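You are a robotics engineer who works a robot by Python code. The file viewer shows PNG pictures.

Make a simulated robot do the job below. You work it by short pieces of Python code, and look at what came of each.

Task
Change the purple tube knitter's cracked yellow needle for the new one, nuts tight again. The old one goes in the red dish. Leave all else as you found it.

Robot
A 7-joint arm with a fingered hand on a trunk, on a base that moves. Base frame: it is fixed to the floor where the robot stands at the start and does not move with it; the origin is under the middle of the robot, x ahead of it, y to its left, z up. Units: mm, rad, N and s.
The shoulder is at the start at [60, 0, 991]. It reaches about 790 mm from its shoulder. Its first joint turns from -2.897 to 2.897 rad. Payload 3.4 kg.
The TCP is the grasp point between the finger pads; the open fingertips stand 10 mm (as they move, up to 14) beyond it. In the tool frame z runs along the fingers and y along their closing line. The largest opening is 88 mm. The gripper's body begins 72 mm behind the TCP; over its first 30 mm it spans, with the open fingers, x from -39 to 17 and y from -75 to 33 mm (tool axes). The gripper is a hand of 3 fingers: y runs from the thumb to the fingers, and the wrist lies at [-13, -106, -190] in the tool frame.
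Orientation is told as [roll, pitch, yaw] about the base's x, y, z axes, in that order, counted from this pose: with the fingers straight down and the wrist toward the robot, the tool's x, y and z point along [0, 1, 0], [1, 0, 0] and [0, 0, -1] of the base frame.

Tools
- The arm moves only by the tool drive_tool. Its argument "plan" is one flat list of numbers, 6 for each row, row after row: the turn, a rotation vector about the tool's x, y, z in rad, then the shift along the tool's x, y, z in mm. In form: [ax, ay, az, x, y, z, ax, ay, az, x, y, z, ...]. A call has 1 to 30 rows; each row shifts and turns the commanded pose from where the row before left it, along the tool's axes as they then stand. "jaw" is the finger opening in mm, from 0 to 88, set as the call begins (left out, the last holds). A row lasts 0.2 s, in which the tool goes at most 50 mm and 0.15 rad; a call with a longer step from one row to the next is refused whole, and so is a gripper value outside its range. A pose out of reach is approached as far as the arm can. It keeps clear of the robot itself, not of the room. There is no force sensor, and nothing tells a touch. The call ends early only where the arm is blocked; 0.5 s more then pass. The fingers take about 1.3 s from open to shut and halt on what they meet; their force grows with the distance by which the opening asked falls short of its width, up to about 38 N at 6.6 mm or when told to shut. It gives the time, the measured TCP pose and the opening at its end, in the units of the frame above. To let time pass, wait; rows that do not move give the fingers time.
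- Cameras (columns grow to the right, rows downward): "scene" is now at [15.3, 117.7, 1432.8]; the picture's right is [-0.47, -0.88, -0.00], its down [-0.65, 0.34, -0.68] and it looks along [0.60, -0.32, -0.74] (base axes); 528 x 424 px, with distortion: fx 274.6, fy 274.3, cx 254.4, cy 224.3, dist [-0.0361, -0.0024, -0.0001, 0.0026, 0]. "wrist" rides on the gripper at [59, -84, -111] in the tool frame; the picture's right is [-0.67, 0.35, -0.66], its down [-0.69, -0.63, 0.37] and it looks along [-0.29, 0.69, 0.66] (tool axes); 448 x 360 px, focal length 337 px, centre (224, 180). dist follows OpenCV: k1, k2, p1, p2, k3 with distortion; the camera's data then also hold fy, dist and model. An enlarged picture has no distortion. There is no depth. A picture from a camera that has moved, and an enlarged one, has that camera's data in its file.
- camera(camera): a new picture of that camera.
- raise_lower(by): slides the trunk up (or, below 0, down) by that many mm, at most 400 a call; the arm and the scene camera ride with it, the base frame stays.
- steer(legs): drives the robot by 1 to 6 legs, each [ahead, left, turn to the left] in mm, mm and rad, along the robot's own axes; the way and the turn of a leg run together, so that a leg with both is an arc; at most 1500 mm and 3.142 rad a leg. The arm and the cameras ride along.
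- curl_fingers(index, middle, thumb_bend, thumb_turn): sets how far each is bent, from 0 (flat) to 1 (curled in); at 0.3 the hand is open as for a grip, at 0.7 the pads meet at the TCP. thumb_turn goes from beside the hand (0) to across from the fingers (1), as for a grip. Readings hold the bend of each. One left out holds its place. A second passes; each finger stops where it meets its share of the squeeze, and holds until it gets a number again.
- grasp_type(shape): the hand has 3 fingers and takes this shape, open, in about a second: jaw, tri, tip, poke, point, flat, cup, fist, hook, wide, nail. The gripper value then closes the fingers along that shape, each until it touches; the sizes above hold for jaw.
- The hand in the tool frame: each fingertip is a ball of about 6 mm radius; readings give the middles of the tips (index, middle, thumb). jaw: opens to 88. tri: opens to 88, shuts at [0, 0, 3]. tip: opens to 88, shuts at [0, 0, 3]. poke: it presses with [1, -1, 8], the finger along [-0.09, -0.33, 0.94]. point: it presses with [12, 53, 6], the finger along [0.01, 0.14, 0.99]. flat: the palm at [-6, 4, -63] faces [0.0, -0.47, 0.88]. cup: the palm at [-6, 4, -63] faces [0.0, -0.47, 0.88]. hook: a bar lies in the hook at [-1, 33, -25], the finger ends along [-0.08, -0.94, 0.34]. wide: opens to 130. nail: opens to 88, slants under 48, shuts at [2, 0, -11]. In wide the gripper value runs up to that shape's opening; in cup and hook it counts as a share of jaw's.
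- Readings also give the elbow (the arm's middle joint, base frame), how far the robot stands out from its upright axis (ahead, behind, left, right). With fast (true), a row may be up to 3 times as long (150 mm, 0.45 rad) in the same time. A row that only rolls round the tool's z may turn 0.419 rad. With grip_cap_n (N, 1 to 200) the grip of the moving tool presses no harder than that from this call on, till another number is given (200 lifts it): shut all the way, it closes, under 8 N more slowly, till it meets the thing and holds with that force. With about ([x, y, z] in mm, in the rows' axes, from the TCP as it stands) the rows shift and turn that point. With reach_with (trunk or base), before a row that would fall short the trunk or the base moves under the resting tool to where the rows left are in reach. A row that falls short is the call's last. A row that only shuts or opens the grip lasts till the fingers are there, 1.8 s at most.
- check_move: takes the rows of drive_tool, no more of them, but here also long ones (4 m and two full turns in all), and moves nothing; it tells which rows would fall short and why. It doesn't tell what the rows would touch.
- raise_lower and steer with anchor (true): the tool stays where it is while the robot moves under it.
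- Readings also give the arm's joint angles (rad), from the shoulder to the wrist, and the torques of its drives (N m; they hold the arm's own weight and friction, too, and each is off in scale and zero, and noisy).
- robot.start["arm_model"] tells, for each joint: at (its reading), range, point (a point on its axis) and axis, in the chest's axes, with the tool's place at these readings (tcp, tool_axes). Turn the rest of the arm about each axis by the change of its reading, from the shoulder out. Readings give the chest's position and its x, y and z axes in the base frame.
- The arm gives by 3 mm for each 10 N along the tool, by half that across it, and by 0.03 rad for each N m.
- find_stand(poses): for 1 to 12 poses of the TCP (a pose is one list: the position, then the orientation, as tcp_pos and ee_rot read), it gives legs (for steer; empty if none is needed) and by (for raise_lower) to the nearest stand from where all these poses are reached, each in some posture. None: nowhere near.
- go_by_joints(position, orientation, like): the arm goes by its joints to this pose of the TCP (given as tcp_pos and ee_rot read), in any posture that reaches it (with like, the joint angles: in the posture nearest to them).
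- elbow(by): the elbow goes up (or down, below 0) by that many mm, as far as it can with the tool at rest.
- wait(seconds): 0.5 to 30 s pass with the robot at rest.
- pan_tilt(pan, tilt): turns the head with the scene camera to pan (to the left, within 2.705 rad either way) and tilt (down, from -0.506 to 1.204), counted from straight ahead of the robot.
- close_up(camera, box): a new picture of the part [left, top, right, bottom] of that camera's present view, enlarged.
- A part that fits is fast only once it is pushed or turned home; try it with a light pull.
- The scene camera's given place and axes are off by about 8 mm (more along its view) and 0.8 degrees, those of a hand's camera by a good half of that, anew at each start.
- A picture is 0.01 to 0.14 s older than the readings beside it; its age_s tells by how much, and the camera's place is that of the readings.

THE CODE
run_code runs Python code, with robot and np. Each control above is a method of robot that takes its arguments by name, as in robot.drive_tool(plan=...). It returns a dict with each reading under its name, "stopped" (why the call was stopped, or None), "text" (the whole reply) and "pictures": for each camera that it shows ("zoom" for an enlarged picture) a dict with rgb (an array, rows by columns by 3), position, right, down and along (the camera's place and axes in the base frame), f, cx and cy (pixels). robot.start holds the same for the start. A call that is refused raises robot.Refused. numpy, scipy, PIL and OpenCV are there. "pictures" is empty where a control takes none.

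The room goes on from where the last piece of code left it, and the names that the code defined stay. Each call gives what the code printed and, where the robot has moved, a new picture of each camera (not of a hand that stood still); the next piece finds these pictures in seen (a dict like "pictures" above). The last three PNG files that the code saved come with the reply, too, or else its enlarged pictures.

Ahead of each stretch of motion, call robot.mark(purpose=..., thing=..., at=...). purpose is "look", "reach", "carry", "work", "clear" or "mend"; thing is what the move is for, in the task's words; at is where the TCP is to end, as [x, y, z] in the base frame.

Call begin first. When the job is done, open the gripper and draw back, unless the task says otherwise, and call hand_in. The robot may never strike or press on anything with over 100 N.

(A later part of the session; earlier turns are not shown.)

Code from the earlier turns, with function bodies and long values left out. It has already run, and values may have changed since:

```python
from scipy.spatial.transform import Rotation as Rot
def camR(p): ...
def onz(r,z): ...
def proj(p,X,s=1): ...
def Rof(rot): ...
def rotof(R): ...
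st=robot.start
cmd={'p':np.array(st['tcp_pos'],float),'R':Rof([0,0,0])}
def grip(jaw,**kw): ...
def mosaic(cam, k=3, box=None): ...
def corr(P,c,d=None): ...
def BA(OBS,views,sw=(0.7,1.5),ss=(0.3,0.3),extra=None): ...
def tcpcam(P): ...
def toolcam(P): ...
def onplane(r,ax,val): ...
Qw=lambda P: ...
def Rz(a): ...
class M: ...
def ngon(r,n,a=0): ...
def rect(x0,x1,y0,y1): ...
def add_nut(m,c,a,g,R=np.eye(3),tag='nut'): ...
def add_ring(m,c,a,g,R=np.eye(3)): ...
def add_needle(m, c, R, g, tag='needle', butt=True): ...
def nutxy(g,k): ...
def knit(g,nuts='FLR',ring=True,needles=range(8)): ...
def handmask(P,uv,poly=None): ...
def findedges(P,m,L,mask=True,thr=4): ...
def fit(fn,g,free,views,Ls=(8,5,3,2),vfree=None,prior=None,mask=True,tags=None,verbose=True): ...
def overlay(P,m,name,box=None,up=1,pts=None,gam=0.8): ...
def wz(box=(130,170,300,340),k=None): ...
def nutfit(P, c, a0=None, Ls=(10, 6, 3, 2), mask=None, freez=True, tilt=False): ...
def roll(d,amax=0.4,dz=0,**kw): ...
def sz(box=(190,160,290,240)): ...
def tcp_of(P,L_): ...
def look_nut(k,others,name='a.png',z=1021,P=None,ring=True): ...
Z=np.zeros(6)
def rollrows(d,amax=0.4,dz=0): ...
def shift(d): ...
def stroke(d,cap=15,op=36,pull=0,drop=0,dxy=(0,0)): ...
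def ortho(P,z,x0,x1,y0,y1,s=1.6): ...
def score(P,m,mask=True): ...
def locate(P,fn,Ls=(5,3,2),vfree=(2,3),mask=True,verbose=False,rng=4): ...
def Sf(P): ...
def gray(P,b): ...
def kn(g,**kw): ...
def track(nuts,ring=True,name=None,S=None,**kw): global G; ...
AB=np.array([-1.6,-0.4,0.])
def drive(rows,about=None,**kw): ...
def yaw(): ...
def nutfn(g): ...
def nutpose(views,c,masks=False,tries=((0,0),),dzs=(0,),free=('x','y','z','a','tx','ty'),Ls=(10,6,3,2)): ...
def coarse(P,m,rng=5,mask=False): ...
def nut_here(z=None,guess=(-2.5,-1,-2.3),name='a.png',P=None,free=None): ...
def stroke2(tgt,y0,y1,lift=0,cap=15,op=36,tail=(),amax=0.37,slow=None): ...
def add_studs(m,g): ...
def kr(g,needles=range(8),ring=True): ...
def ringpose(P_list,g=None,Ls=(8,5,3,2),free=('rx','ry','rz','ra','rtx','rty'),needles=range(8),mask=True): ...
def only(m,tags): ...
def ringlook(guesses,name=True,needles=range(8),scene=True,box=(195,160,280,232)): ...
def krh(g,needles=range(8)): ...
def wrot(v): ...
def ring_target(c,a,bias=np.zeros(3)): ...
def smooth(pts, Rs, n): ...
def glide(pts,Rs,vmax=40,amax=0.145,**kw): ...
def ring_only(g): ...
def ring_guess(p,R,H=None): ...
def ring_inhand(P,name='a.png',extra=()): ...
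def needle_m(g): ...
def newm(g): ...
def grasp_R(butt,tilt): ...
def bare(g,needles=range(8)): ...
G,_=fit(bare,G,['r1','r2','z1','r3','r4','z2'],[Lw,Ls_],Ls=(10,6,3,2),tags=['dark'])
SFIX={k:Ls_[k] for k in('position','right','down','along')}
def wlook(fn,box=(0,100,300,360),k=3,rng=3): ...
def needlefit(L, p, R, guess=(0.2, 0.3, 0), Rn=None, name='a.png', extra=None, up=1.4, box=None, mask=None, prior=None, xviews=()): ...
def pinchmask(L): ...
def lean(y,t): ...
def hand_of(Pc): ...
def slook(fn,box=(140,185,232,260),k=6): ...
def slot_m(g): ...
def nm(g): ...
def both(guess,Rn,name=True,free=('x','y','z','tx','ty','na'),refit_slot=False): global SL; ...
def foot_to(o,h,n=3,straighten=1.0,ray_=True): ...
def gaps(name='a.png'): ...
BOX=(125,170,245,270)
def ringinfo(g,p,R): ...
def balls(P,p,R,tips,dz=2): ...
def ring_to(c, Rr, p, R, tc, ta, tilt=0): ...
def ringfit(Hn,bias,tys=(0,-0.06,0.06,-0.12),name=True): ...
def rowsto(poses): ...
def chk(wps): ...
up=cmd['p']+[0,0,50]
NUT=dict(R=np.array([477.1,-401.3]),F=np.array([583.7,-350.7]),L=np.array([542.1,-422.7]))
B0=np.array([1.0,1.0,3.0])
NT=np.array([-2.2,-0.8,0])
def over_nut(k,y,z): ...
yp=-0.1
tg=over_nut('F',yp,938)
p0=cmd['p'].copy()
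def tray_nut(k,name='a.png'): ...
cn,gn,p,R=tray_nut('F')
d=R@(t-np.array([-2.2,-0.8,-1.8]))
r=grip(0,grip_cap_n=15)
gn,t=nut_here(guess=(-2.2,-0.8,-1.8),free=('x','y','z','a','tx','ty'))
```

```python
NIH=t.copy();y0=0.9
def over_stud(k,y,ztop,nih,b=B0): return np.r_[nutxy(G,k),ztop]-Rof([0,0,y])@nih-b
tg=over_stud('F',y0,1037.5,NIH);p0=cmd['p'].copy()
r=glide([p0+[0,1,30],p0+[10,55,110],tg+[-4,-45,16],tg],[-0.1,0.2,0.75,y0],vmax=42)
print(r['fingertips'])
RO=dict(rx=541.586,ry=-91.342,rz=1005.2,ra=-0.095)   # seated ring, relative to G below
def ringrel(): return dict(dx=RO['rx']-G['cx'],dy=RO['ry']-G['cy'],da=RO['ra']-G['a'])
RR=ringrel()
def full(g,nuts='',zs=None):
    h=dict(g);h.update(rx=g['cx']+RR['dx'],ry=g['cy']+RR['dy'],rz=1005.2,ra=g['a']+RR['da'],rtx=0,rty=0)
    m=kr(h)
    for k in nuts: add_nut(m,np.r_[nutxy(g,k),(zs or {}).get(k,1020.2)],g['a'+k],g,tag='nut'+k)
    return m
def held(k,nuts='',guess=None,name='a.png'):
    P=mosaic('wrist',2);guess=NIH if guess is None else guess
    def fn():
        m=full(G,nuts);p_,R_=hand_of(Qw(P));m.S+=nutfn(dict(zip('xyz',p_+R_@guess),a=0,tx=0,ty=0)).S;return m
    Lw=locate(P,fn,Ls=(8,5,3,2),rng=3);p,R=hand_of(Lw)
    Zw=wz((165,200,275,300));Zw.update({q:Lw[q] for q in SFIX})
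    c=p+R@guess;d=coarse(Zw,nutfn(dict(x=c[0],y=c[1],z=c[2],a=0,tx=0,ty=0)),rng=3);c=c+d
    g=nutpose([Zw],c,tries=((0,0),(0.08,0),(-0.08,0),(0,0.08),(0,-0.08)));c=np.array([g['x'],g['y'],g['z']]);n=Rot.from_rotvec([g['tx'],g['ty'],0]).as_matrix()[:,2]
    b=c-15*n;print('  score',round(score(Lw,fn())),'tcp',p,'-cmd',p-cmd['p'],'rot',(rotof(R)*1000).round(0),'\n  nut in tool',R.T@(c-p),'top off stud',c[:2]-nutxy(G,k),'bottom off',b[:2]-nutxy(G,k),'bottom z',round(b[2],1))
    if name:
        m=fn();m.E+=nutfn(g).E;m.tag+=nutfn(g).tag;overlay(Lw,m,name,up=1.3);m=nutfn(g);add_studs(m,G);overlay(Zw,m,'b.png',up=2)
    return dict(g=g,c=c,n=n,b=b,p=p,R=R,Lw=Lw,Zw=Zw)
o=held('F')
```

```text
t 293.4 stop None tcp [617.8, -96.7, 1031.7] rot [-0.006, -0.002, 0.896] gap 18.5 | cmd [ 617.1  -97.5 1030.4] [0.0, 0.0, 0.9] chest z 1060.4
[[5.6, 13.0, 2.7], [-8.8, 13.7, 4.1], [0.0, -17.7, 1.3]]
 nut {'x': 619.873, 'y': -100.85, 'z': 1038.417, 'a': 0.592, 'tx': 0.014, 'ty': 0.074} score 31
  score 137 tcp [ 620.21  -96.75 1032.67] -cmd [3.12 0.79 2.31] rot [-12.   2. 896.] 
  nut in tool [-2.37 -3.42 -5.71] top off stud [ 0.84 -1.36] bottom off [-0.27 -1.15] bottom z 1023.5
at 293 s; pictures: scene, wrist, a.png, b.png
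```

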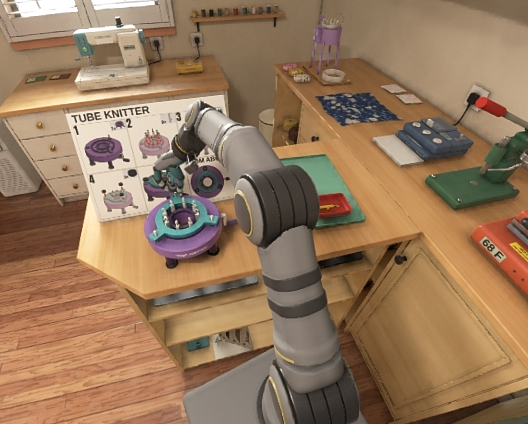

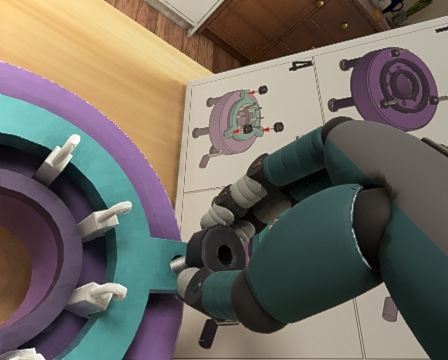

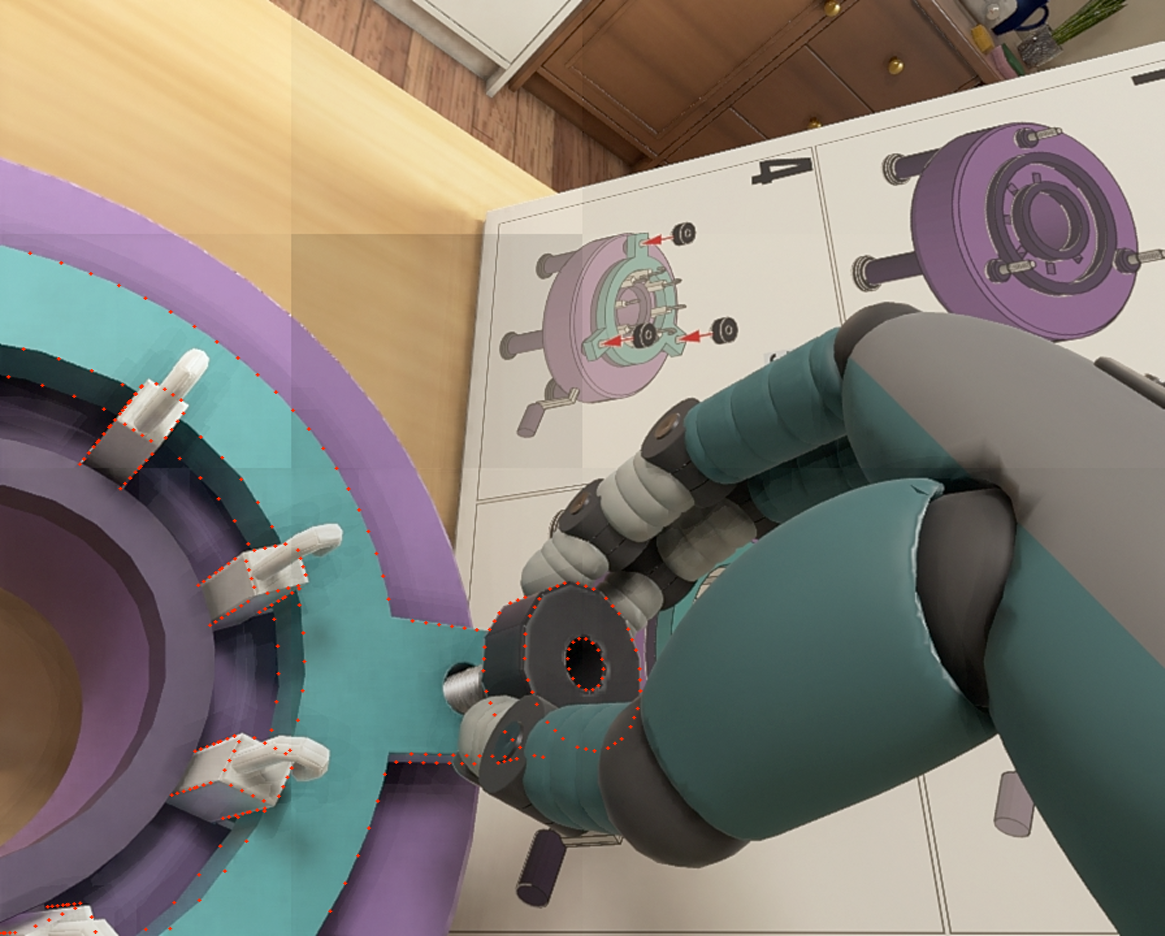

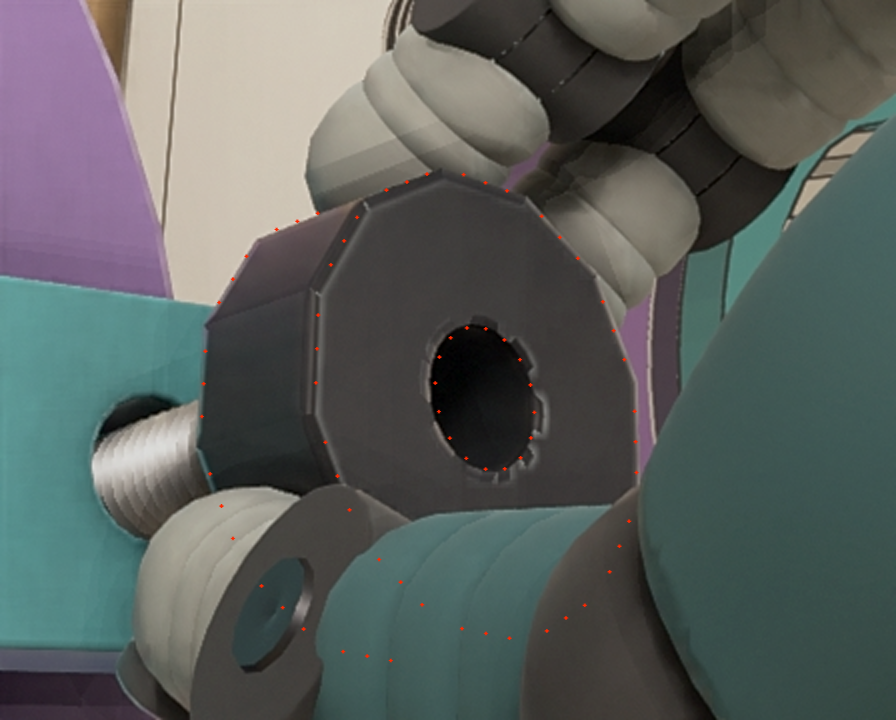

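```python
Ls_=slook(lambda:only(full(G),['ring','needle','stud']),box=(140,185,232,260))
u=proj(Sf(seen['scene']) if False else Ls_,np.array([o['c']]))[0]
Ps=robot.camera(camera='scene')['pictures']['scene'];Ps['cam']='scene';u=proj(Sf(Ps),np.array([o['c']-[0,0,10]]))[0];print(u)
Zs=sz((u[0]-18,u[1]-15,u[0]+18,u[1]+15));Zs.update({k:Ls_[k] for k in SFIX})
m=nutfn(o['g']);add_studs(m,G);overlay(Zs,m,'a.png',up=2)
g2=nutpose([o['Zw'],Zs],o['c'],tries=((0,0),(0,0.07)),dzs=(0,-1));m=nutfn(g2);add_studs(m,G);overlay(Zs,m,'b.png',up=2)
```

```text
scene shift [ 0.29 -0.28  0.32] score 426
[173.52 188.19]
 nut {'x': 620.646, 'y': -100.621, 'z': 1037.212, 'a': 0.068, 'tx': 0.02, 'ty': 0.037} score 52
at 293 s; pictures: a.png, b.png
```

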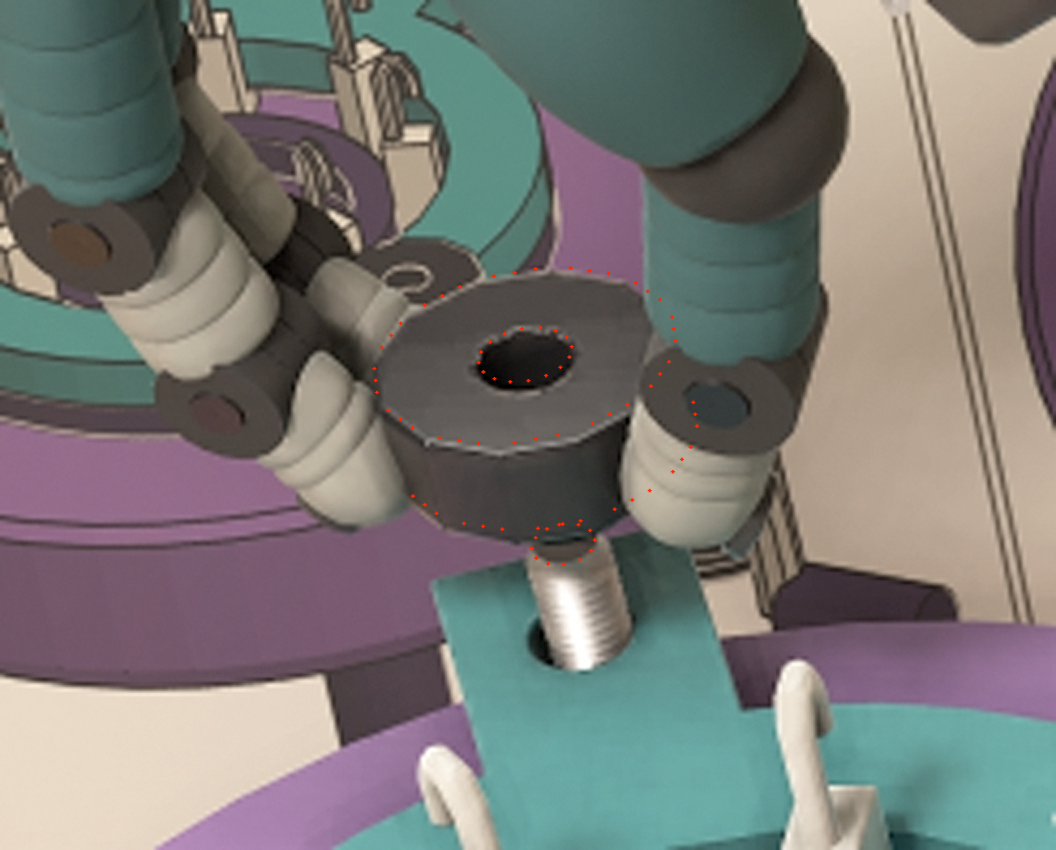

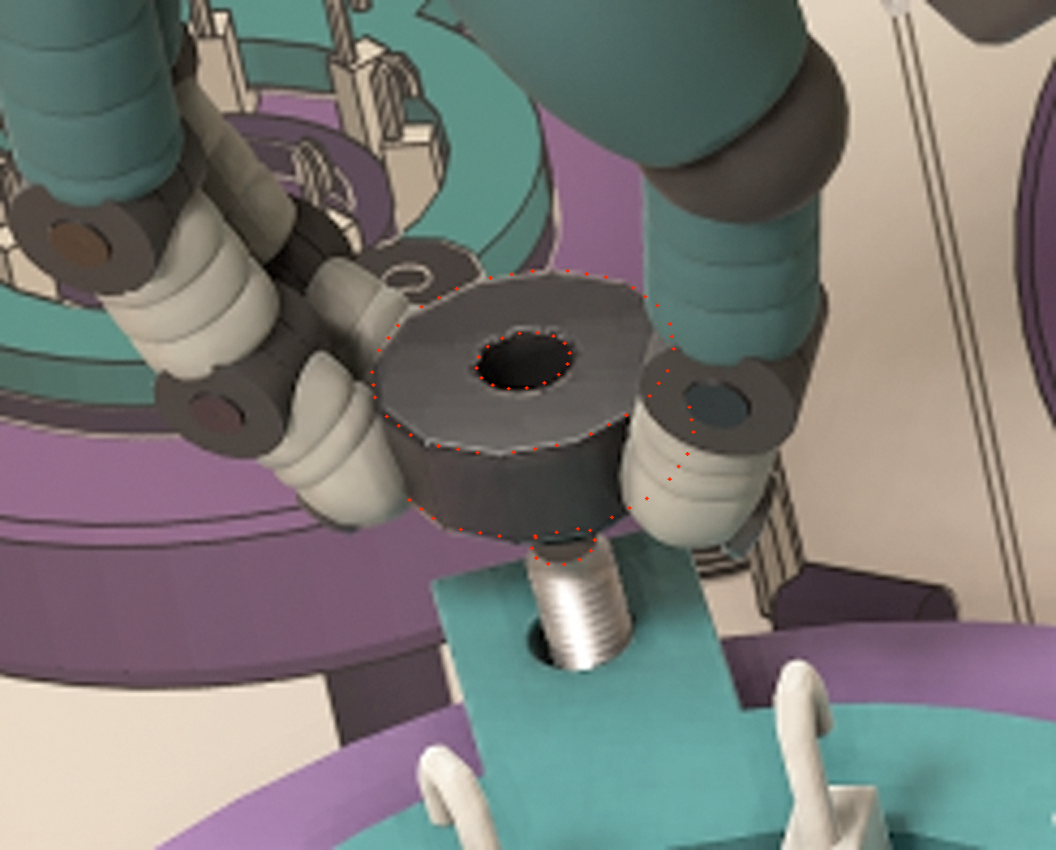

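```python
def both_nut(k,nuts='',guess=None,name='a.png'):
    o=held(k,nuts,guess,name)
    u=proj(Sf(Ps),np.array([o['c']-[0,0,10]]))[0]
    Zs=sz((u[0]-18,u[1]-15,u[0]+18,u[1]+15));Zs.update({q:Ls_[q] for q in SFIX})
    g=nutpose([o['Zw'],Zs],o['c'],tries=((0,0),(o['g']['tx'],o['g']['ty'])),dzs=(0,-1,1));c=np.array([g['x'],g['y'],g['z']]);n=Rot.from_rotvec([g['tx'],g['ty'],0]).as_matrix()[:,2];b=c-15*n
    print('  2 views: in tool',o['R'].T@(c-o['p']),'top off',c[:2]-nutxy(G,k),'bottom off',b[:2]-nutxy(G,k),'bottom z',round(b[2],1))
    if name: m=nutfn(g);add_studs(m,G);overlay(Zs,m,'c.png',up=1.5)
    o.update(g2=g,c2=c,n2=n,b2=b,Zs=Zs);return o
b=np.array([619.85,-100.4,1022.4]);ab=o['R'].T@(b-o['p']);off=np.r_[nutxy(G,'F')-b[:2],0]
rv=np.array([-0.018,-0.04,0])
rows=[wrot(rv)+shift(off+[0,0,-3])]
rows+=[np.r_[0,0,0,(cmd['R']@Rot.from_rotvec(rows[0][:3]).as_matrix()).T@[0,0,-2.9]]]*2
r=drive(rows,about=ab);print(r['fingertips'])
NIH=o['R'].T@(np.array([620.6,-100.6,1037.3])-o['p'])
o=both_nut('F')
```

```text
t 294.5 stop None tcp [617.2, -97.2, 1024.9] rot [-0.046, -0.011, 0.894] gap 19.0 | cmd [ 615.9  -96.5 1021.5] [-0.043, -0.011, 0.9] chest z 1060.4
[[5.6, 13.0, 2.7], [-8.8, 13.7, 4.1], [0.0, -17.7, 1.3]]
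 nut {'x': 618.439, 'y': -98.982, 'z': 1030.577, 'a': 0.083, 'tx': -0.011, 'ty': 0.04} score 32
  score 129 tcp [ 618.83  -94.92 1024.88] -cmd [2.98 1.53 3.37] rot [-51.  -6. 896.] 
  nut in tool [-2.52 -3.38 -5.6 ] top off stud [-0.59  0.51] bottom off [-1.18  0.35] bottom z 1015.6
 nut {'x': 618.962, 'y': -98.805, 'z': 1029.664, 'a': 0.59, 'tx': -0.002, 'ty': 0.007} score 51
  2 views: in tool [-2.77 -2.93 -4.67] top off [-0.07  0.69] bottom off [-0.17  0.67] bottom z 1014.7
at 294 s; pictures: scene, wrist, a.png, b.png, c.png
```

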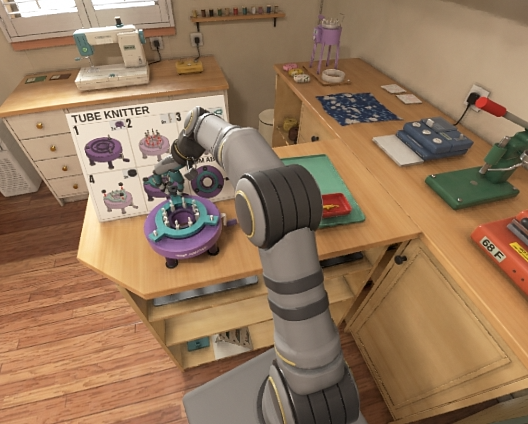

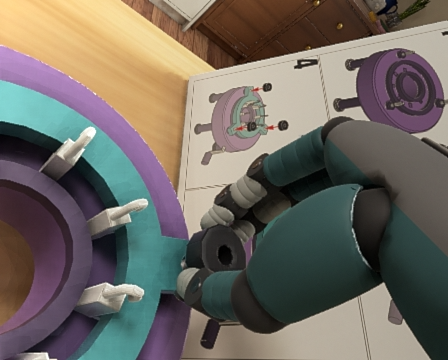

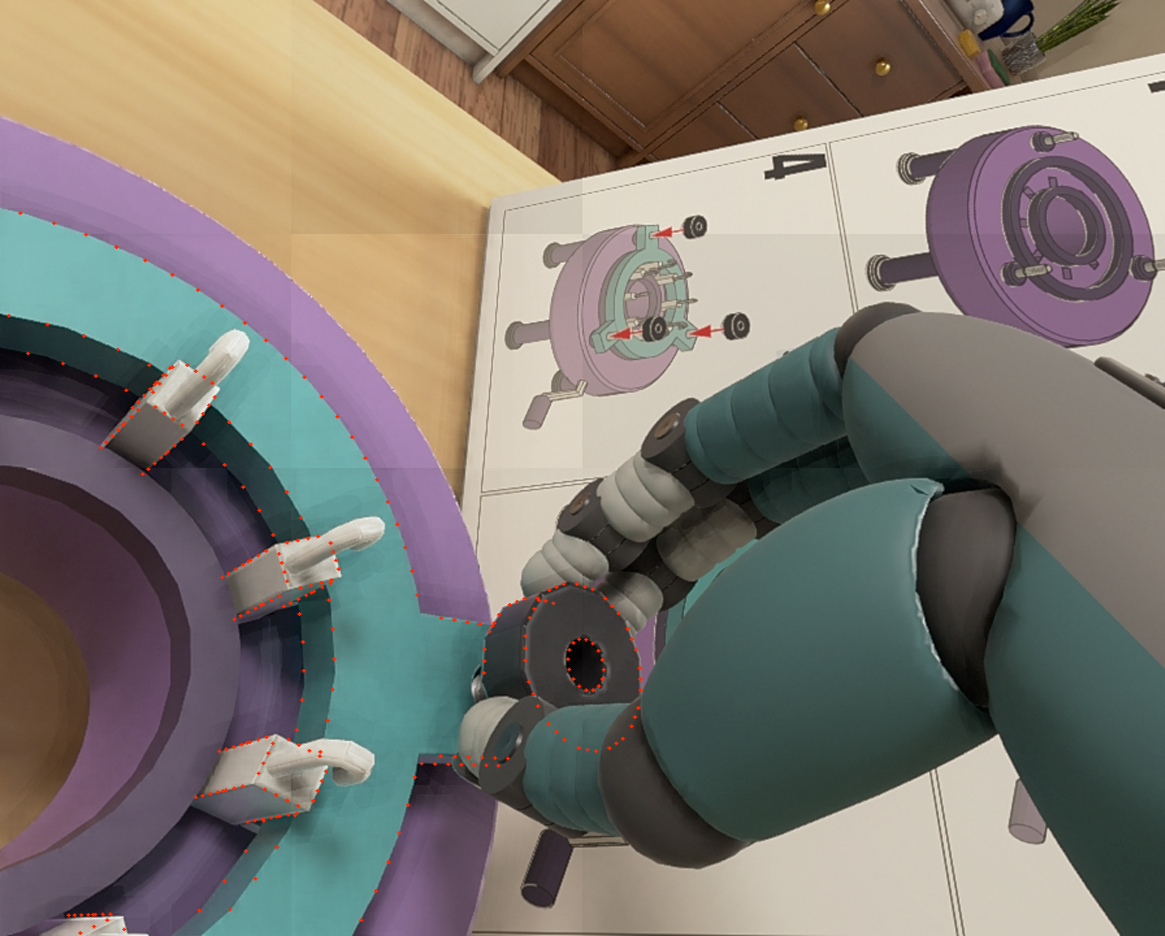

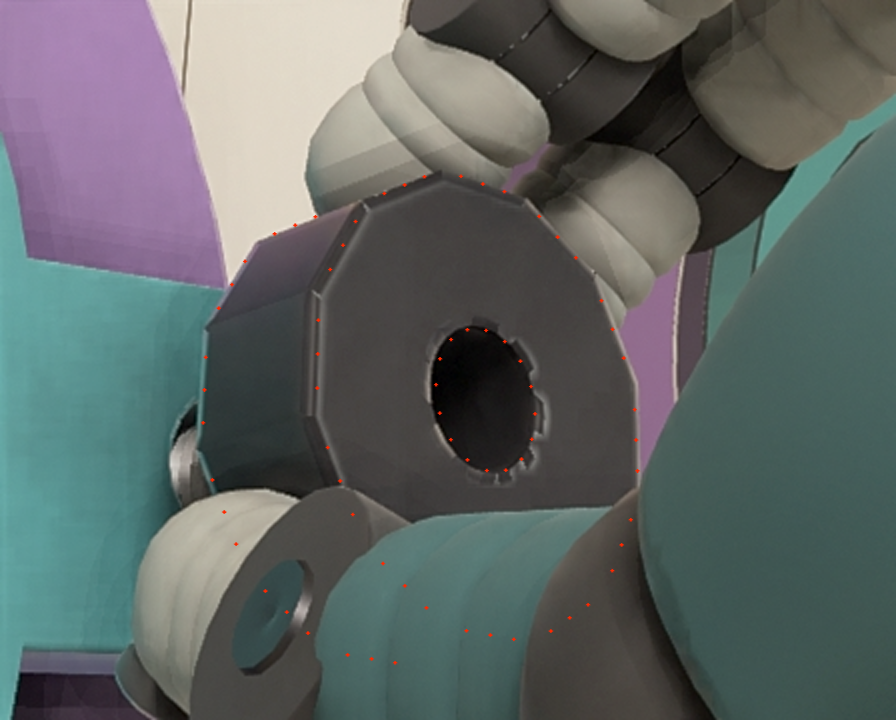

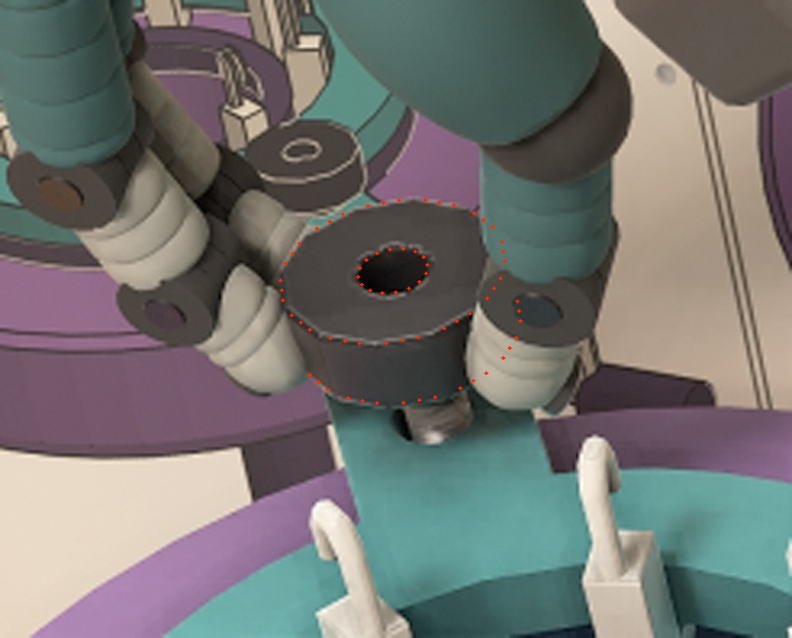

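```python
NIH=o['R'].T@(o['c2']-o['p'])
r=drive([shift([0.1,-0.5,-3.2]),shift([0,0,-3.0])]);print(r['fingertips'])
o=both_nut('F')
```

```text
t 295.4 stop None tcp [617.4, -96.2, 1018.9] rot [-0.046, -0.011, 0.894] gap 18.3 | cmd [ 616.   -97.  1015.3] [-0.043, -0.011, 0.9] chest z 1060.5
[[5.3, 11.9, 2.6], [-8.5, 13.9, 2.7], [0.0, -17.7, 1.3]]
 nut {'x': 617.133, 'y': -99.734, 'z': 1026.262, 'a': 0.314, 'tx': -0.018, 'ty': 0.007} score 32
  score 125 tcp [ 618.41  -95.56 1019.45] -cmd [2.46 1.39 4.15] rot [-50.  -7. 897.] 
  nut in tool [-1.95 -4.01 -6.75] top off stud [-1.9  -0.24] bottom off [-2.   -0.51] bottom z 1011.3
 nut {'x': 618.093, 'y': -99.536, 'z': 1025.101, 'a': 0.572, 'tx': -0.005, 'ty': 0.011} score 57
  2 views: in tool [-2.52 -3.27 -5.55] top off [-0.94 -0.04] bottom off [-1.1  -0.11] bottom z 1010.1
at 295 s; pictures: scene, wrist, a.png, b.png, c.png
```

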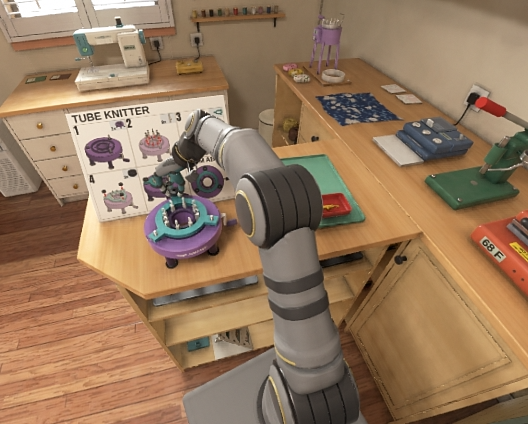

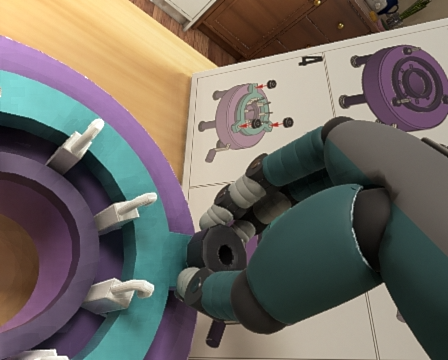

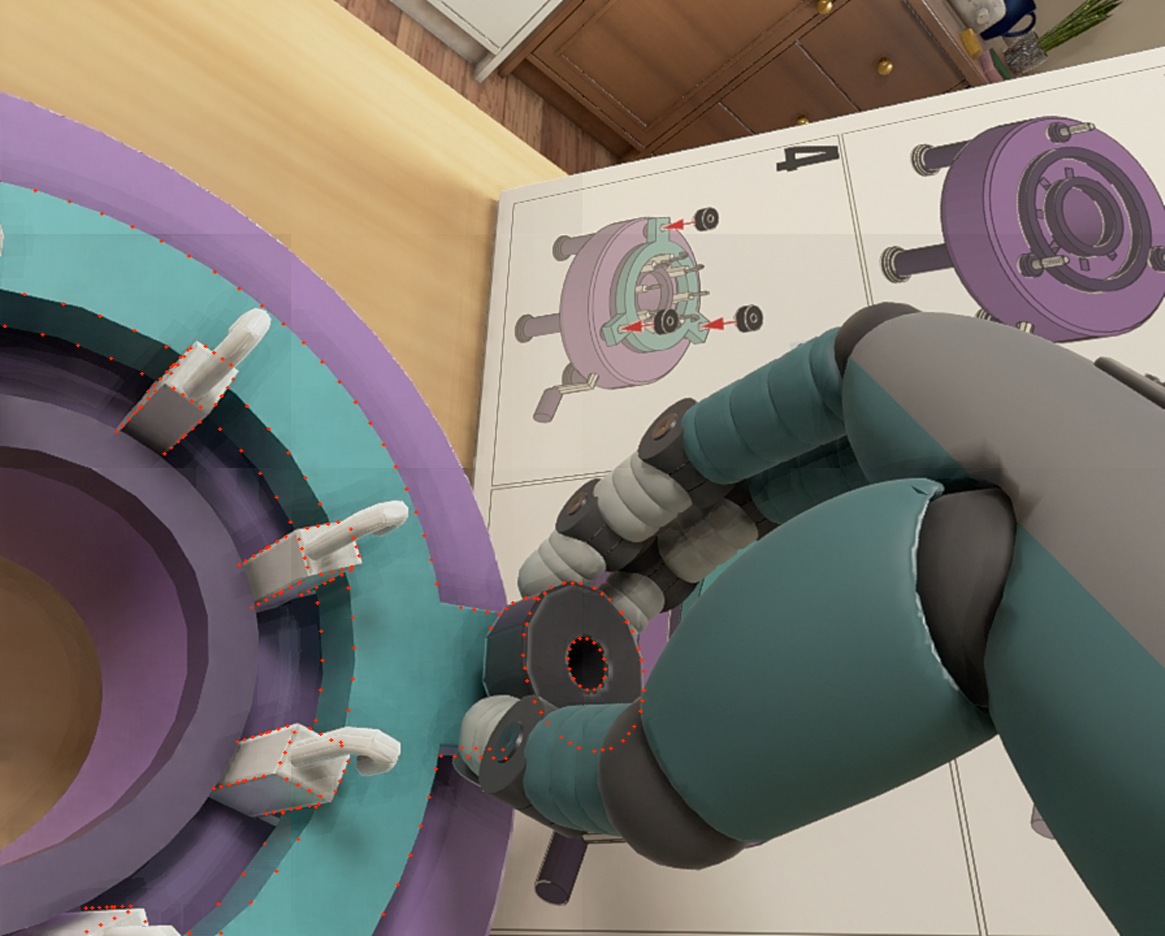

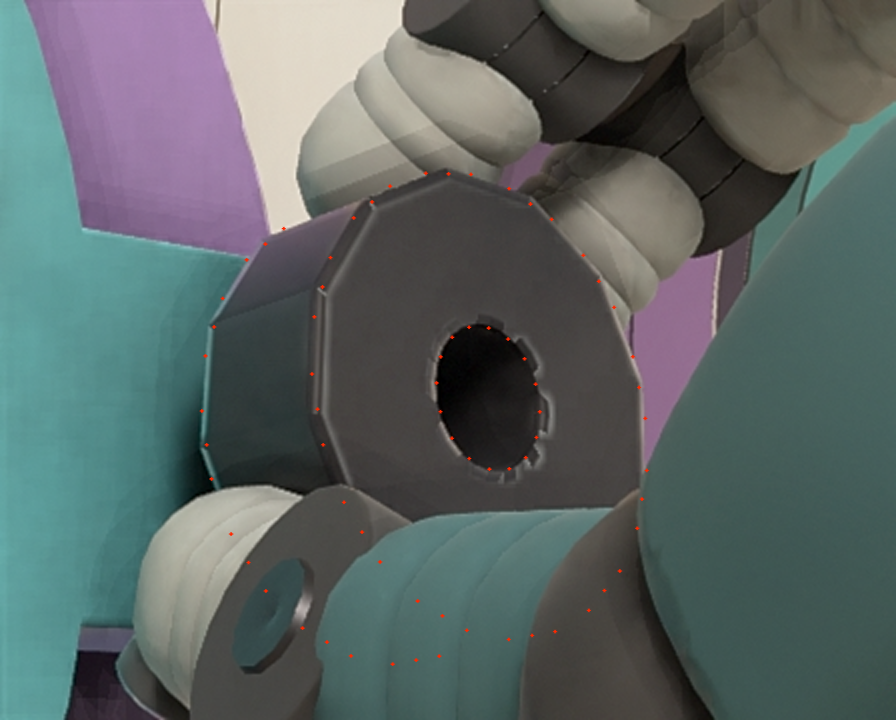

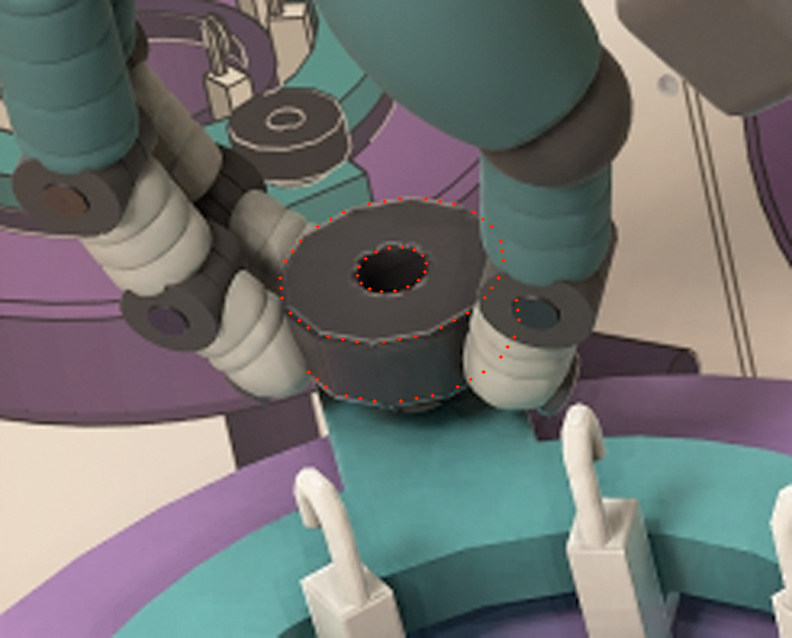

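```python
robot.mark(purpose='work',thing='nut',at=[float(x) for x in np.r_[nutxy(G,'F'),1019]])
def upright_row(): 
    return np.r_[Rot.from_matrix(cmd['R'].T@Rof([0,0,yaw()])).as_rotvec(),0,0,0]
q=o['R'].T@(np.r_[nutxy(G,'F'),o['p'][2]-2]-o['p']);print(q)
rows=[upright_row()]+rollrows(-1.55-0.9,0.36,dz=-0.3)
r=drive(rows,about=q);print(r['fingertips'])
def look(k,nuts='',z=1022,name='a.png',scene=False):
    # nut on stud k: height from its place along the stud's axis, angle mod 30 deg
    P=mosaic('wrist',2)
    def fn():
        m=full(G,nuts);m.S+=nutfn(dict(zip('xyz',np.r_[nutxy(G,k),z]),a=0,tx=0,ty=0)).S;return m
    Lw=locate(P,fn,Ls=(8,5,3,2),rng=3);p,R=hand_of(Lw)
    Zw=wz((160,195,280,305));Zw.update({q:Lw[q] for q in SFIX});s=nutxy(G,k);best=None
    for dz in (0,-1.5,1.5):
        for a in np.arange(3)*np.pi/18:
            g,_=fit(nutfn,dict(x=s[0],y=s[1],z=z+dz,a=a,tx=0,ty=0),['x','y','a'],[Zw],Ls=(12,6,3,2),mask=False,verbose=False);sc=score(Zw,nutfn(g),False)
            if best is None or sc>best[0]: best=(sc,g)
    g=best[1];c=np.array([g['x'],g['y'],g['z']]);o_=Lw['position'];d=c-o_;t=np.dot(s-o_[:2],d[:2])/np.dot(d[:2],d[:2]);c2=o_+t*d
    print('  reg',round(score(Lw,fn())),'tcp-cmd',p-cmd['p'],'| nut z',round(c2[2],2),'off',(c2[:2]-s).round(2),'angle',round(g['a']%(np.pi/6),3),'score',round(best[0]),'in tool',R.T@(c2-p))
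    if name:
        m=fn();n_=nutfn(g);m.E+=n_.E;m.tag+=n_.tag;overlay(Lw,m,name,up=1.2);overlay(Zw,n_,'b.png',up=1.5)
    return dict(z=c2[2],a=g['a']%(np.pi/6),p=p,R=R,bias=p-cmd['p'],Lw=Lw,Zw=Zw)
o=look('F',z=1023.5)
```

```text
[-2.84 -2.71  2.13]
t 297.9 stop None tcp [622.1, -101.8, 1018.5] rot [0.01, 0.001, -1.556] gap 17.9 | cmd [ 619.5 -103.5 1015.1] [0.0, 0.0, -1.55] chest z 1061.2
[[5.3, 11.9, 2.6], [-10.2, 13.5, 3.7], [0.7, -18.3, 1.9]]
  reg 26 tcp-cmd [2.85 1.81 3.91] | nut z 1023.04 off [ 0.22 -0.17] angle 0.218 score 26 in tool [-2.99 -2.08 -4.06]
at 298 s; pictures: scene, wrist, a.png, b.png
```

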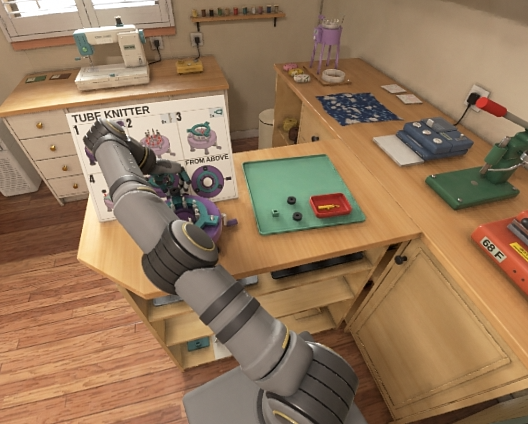

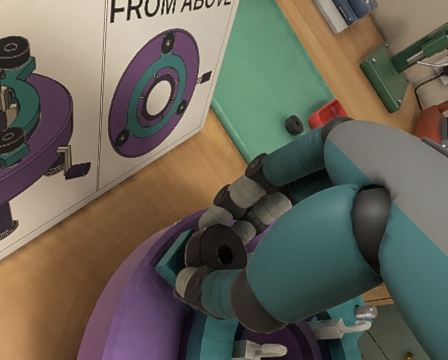

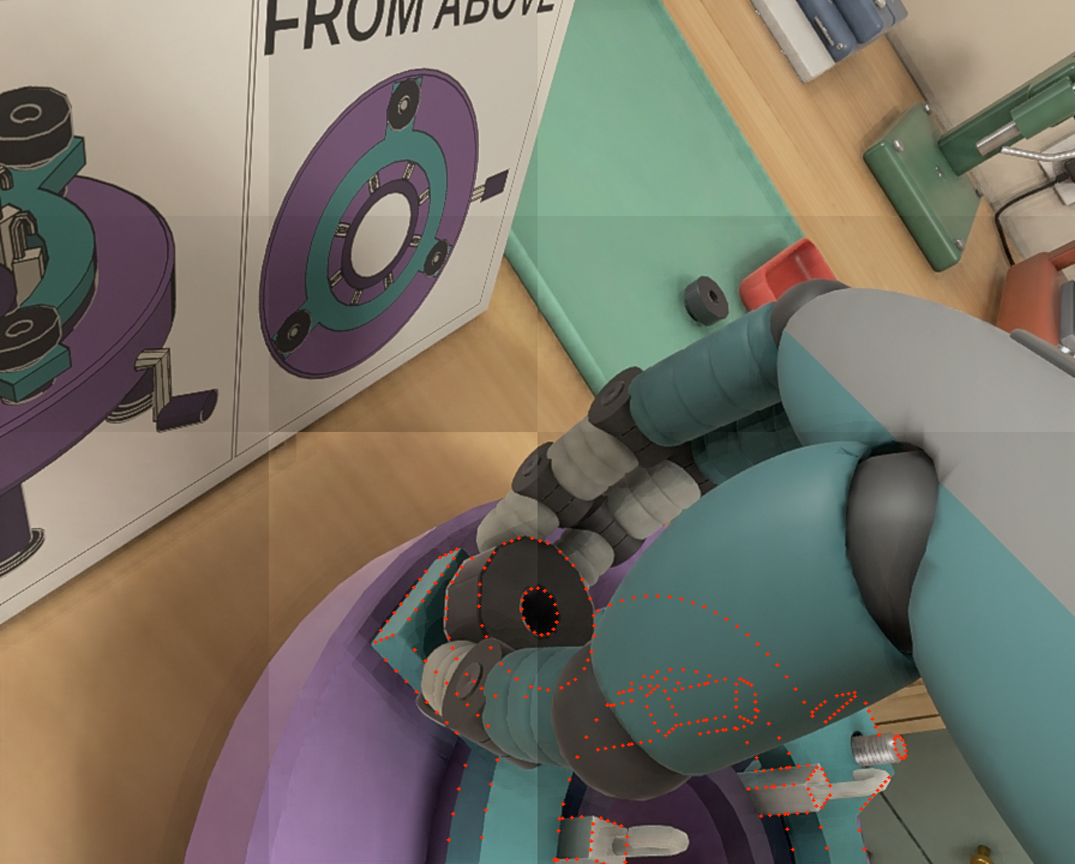

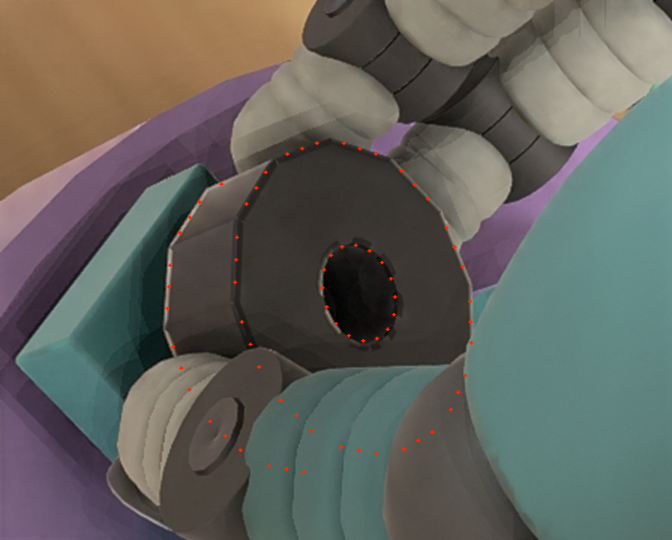

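```python
def back(k,y0,ztop,b,lift=0,op=36,am=0.415):
    tgt=np.r_[nutxy(G,k),ztop-2.0]-b
    d=tgt-(cmd['p']+cmd['R']@AB)+[0,0,lift]
    rows=[Z]+([shift(d)] if np.linalg.norm(d)>0.3 else [])+rollrows(y0-yaw(),am)+([np.r_[0,0,0,0,0,lift]] if lift else [])
    return drive(rows,about=AB,jaw=op)
def turn(y1,cap=15,am=0.37,dz=None):
    d=y1-yaw();dz=d*1.25/(2*np.pi) if dz is None else dz
    return drive([Z]+rollrows(d,am,dz=dz),about=AB,jaw=0,grip_cap_n=cap)
bF=np.array([2.4,1.4,3.5])
r=back('F',0.9,1023.4,bF,lift=11)
o=look('F',z=1023.4);S=track('',S=sz(BOX)) if False else None
```

```text
t 301.5 stop None tcp [617.5, -99.4, 1022.1] rot [-0.006, 0.001, 0.899] gap 34.2 | cmd [ 615.6  -99.6 1017.9] [0.0, 0.0, 0.9] chest z 1060.8
  reg 143 tcp-cmd [3.32 1.54 4.19] | nut z 1023.88 off [-0.03  0.12] angle 0.205 score 40 in tool [-0.89 -1.02 -1.77]
at 302 s; pictures: scene, wrist, a.png, b.png
```

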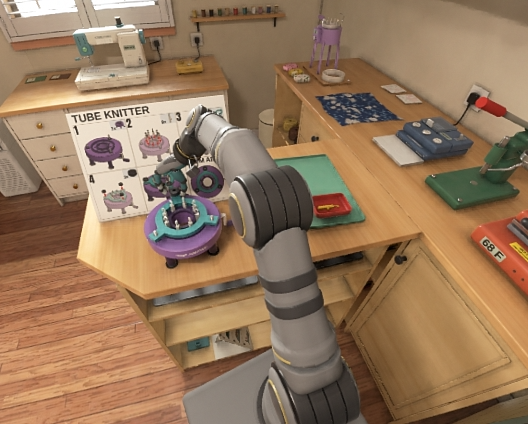

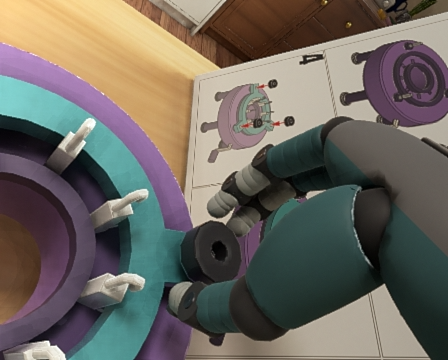

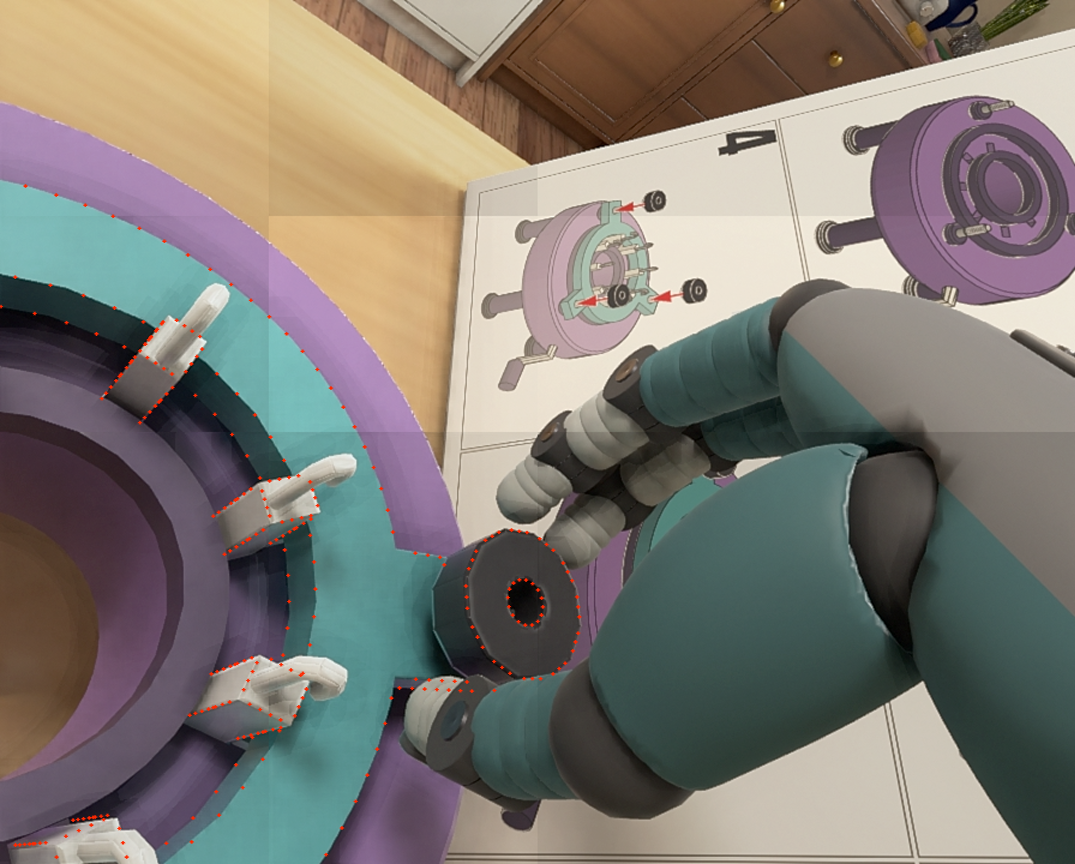

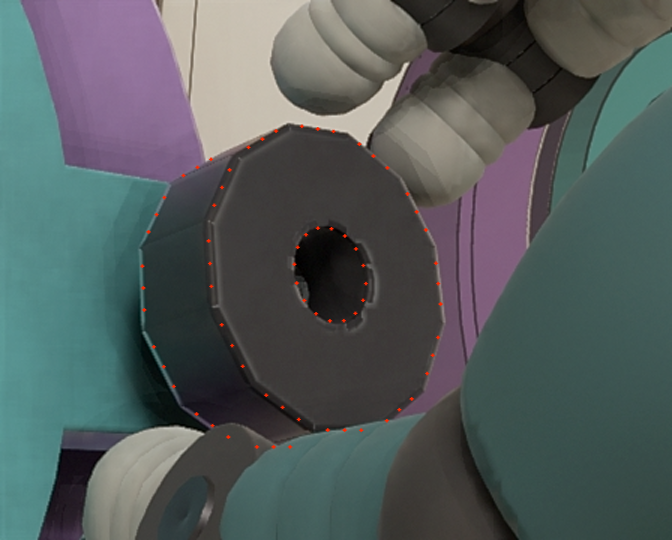

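```python
HF=[(o['z'],o['a'])]
r=turn(-1.55);print(r['fingertips'])
bF=np.array([2.8,1.5,3.9])
r=back('F',0.9,1023.4,bF,lift=11)
o=look('F',z=1023.4);HF.append((o['z'],o['a']))
```

```text
t 304.2 stop None tcp [621.4, -100.8, 1020.3] rot [0.009, -0.005, -1.554] gap 17.0 | cmd [ 618.2 -101.3 1017.4] [0.0, 0.0, -1.55] chest z 1060.6
[[5.7, 13.2, 4.0], [-8.5, 14.8, 3.2], [0.9, -16.4, 1.6]]
t 307.6 stop None tcp [616.7, -99.0, 1018.6] rot [-0.005, 0.001, 0.894] gap 36.4 | cmd [ 615.2  -99.7 1017.5] [0.0, 0.0, 0.9] chest z 1060.4
  reg 144 tcp-cmd [2.83 1.56 1.74] | nut z 1023.46 off [-0.03  0.12] angle 0.241 score 37 in tool [-1.57 -0.41 -4.21]
at 308 s; pictures: scene, wrist, a.png, b.png
```

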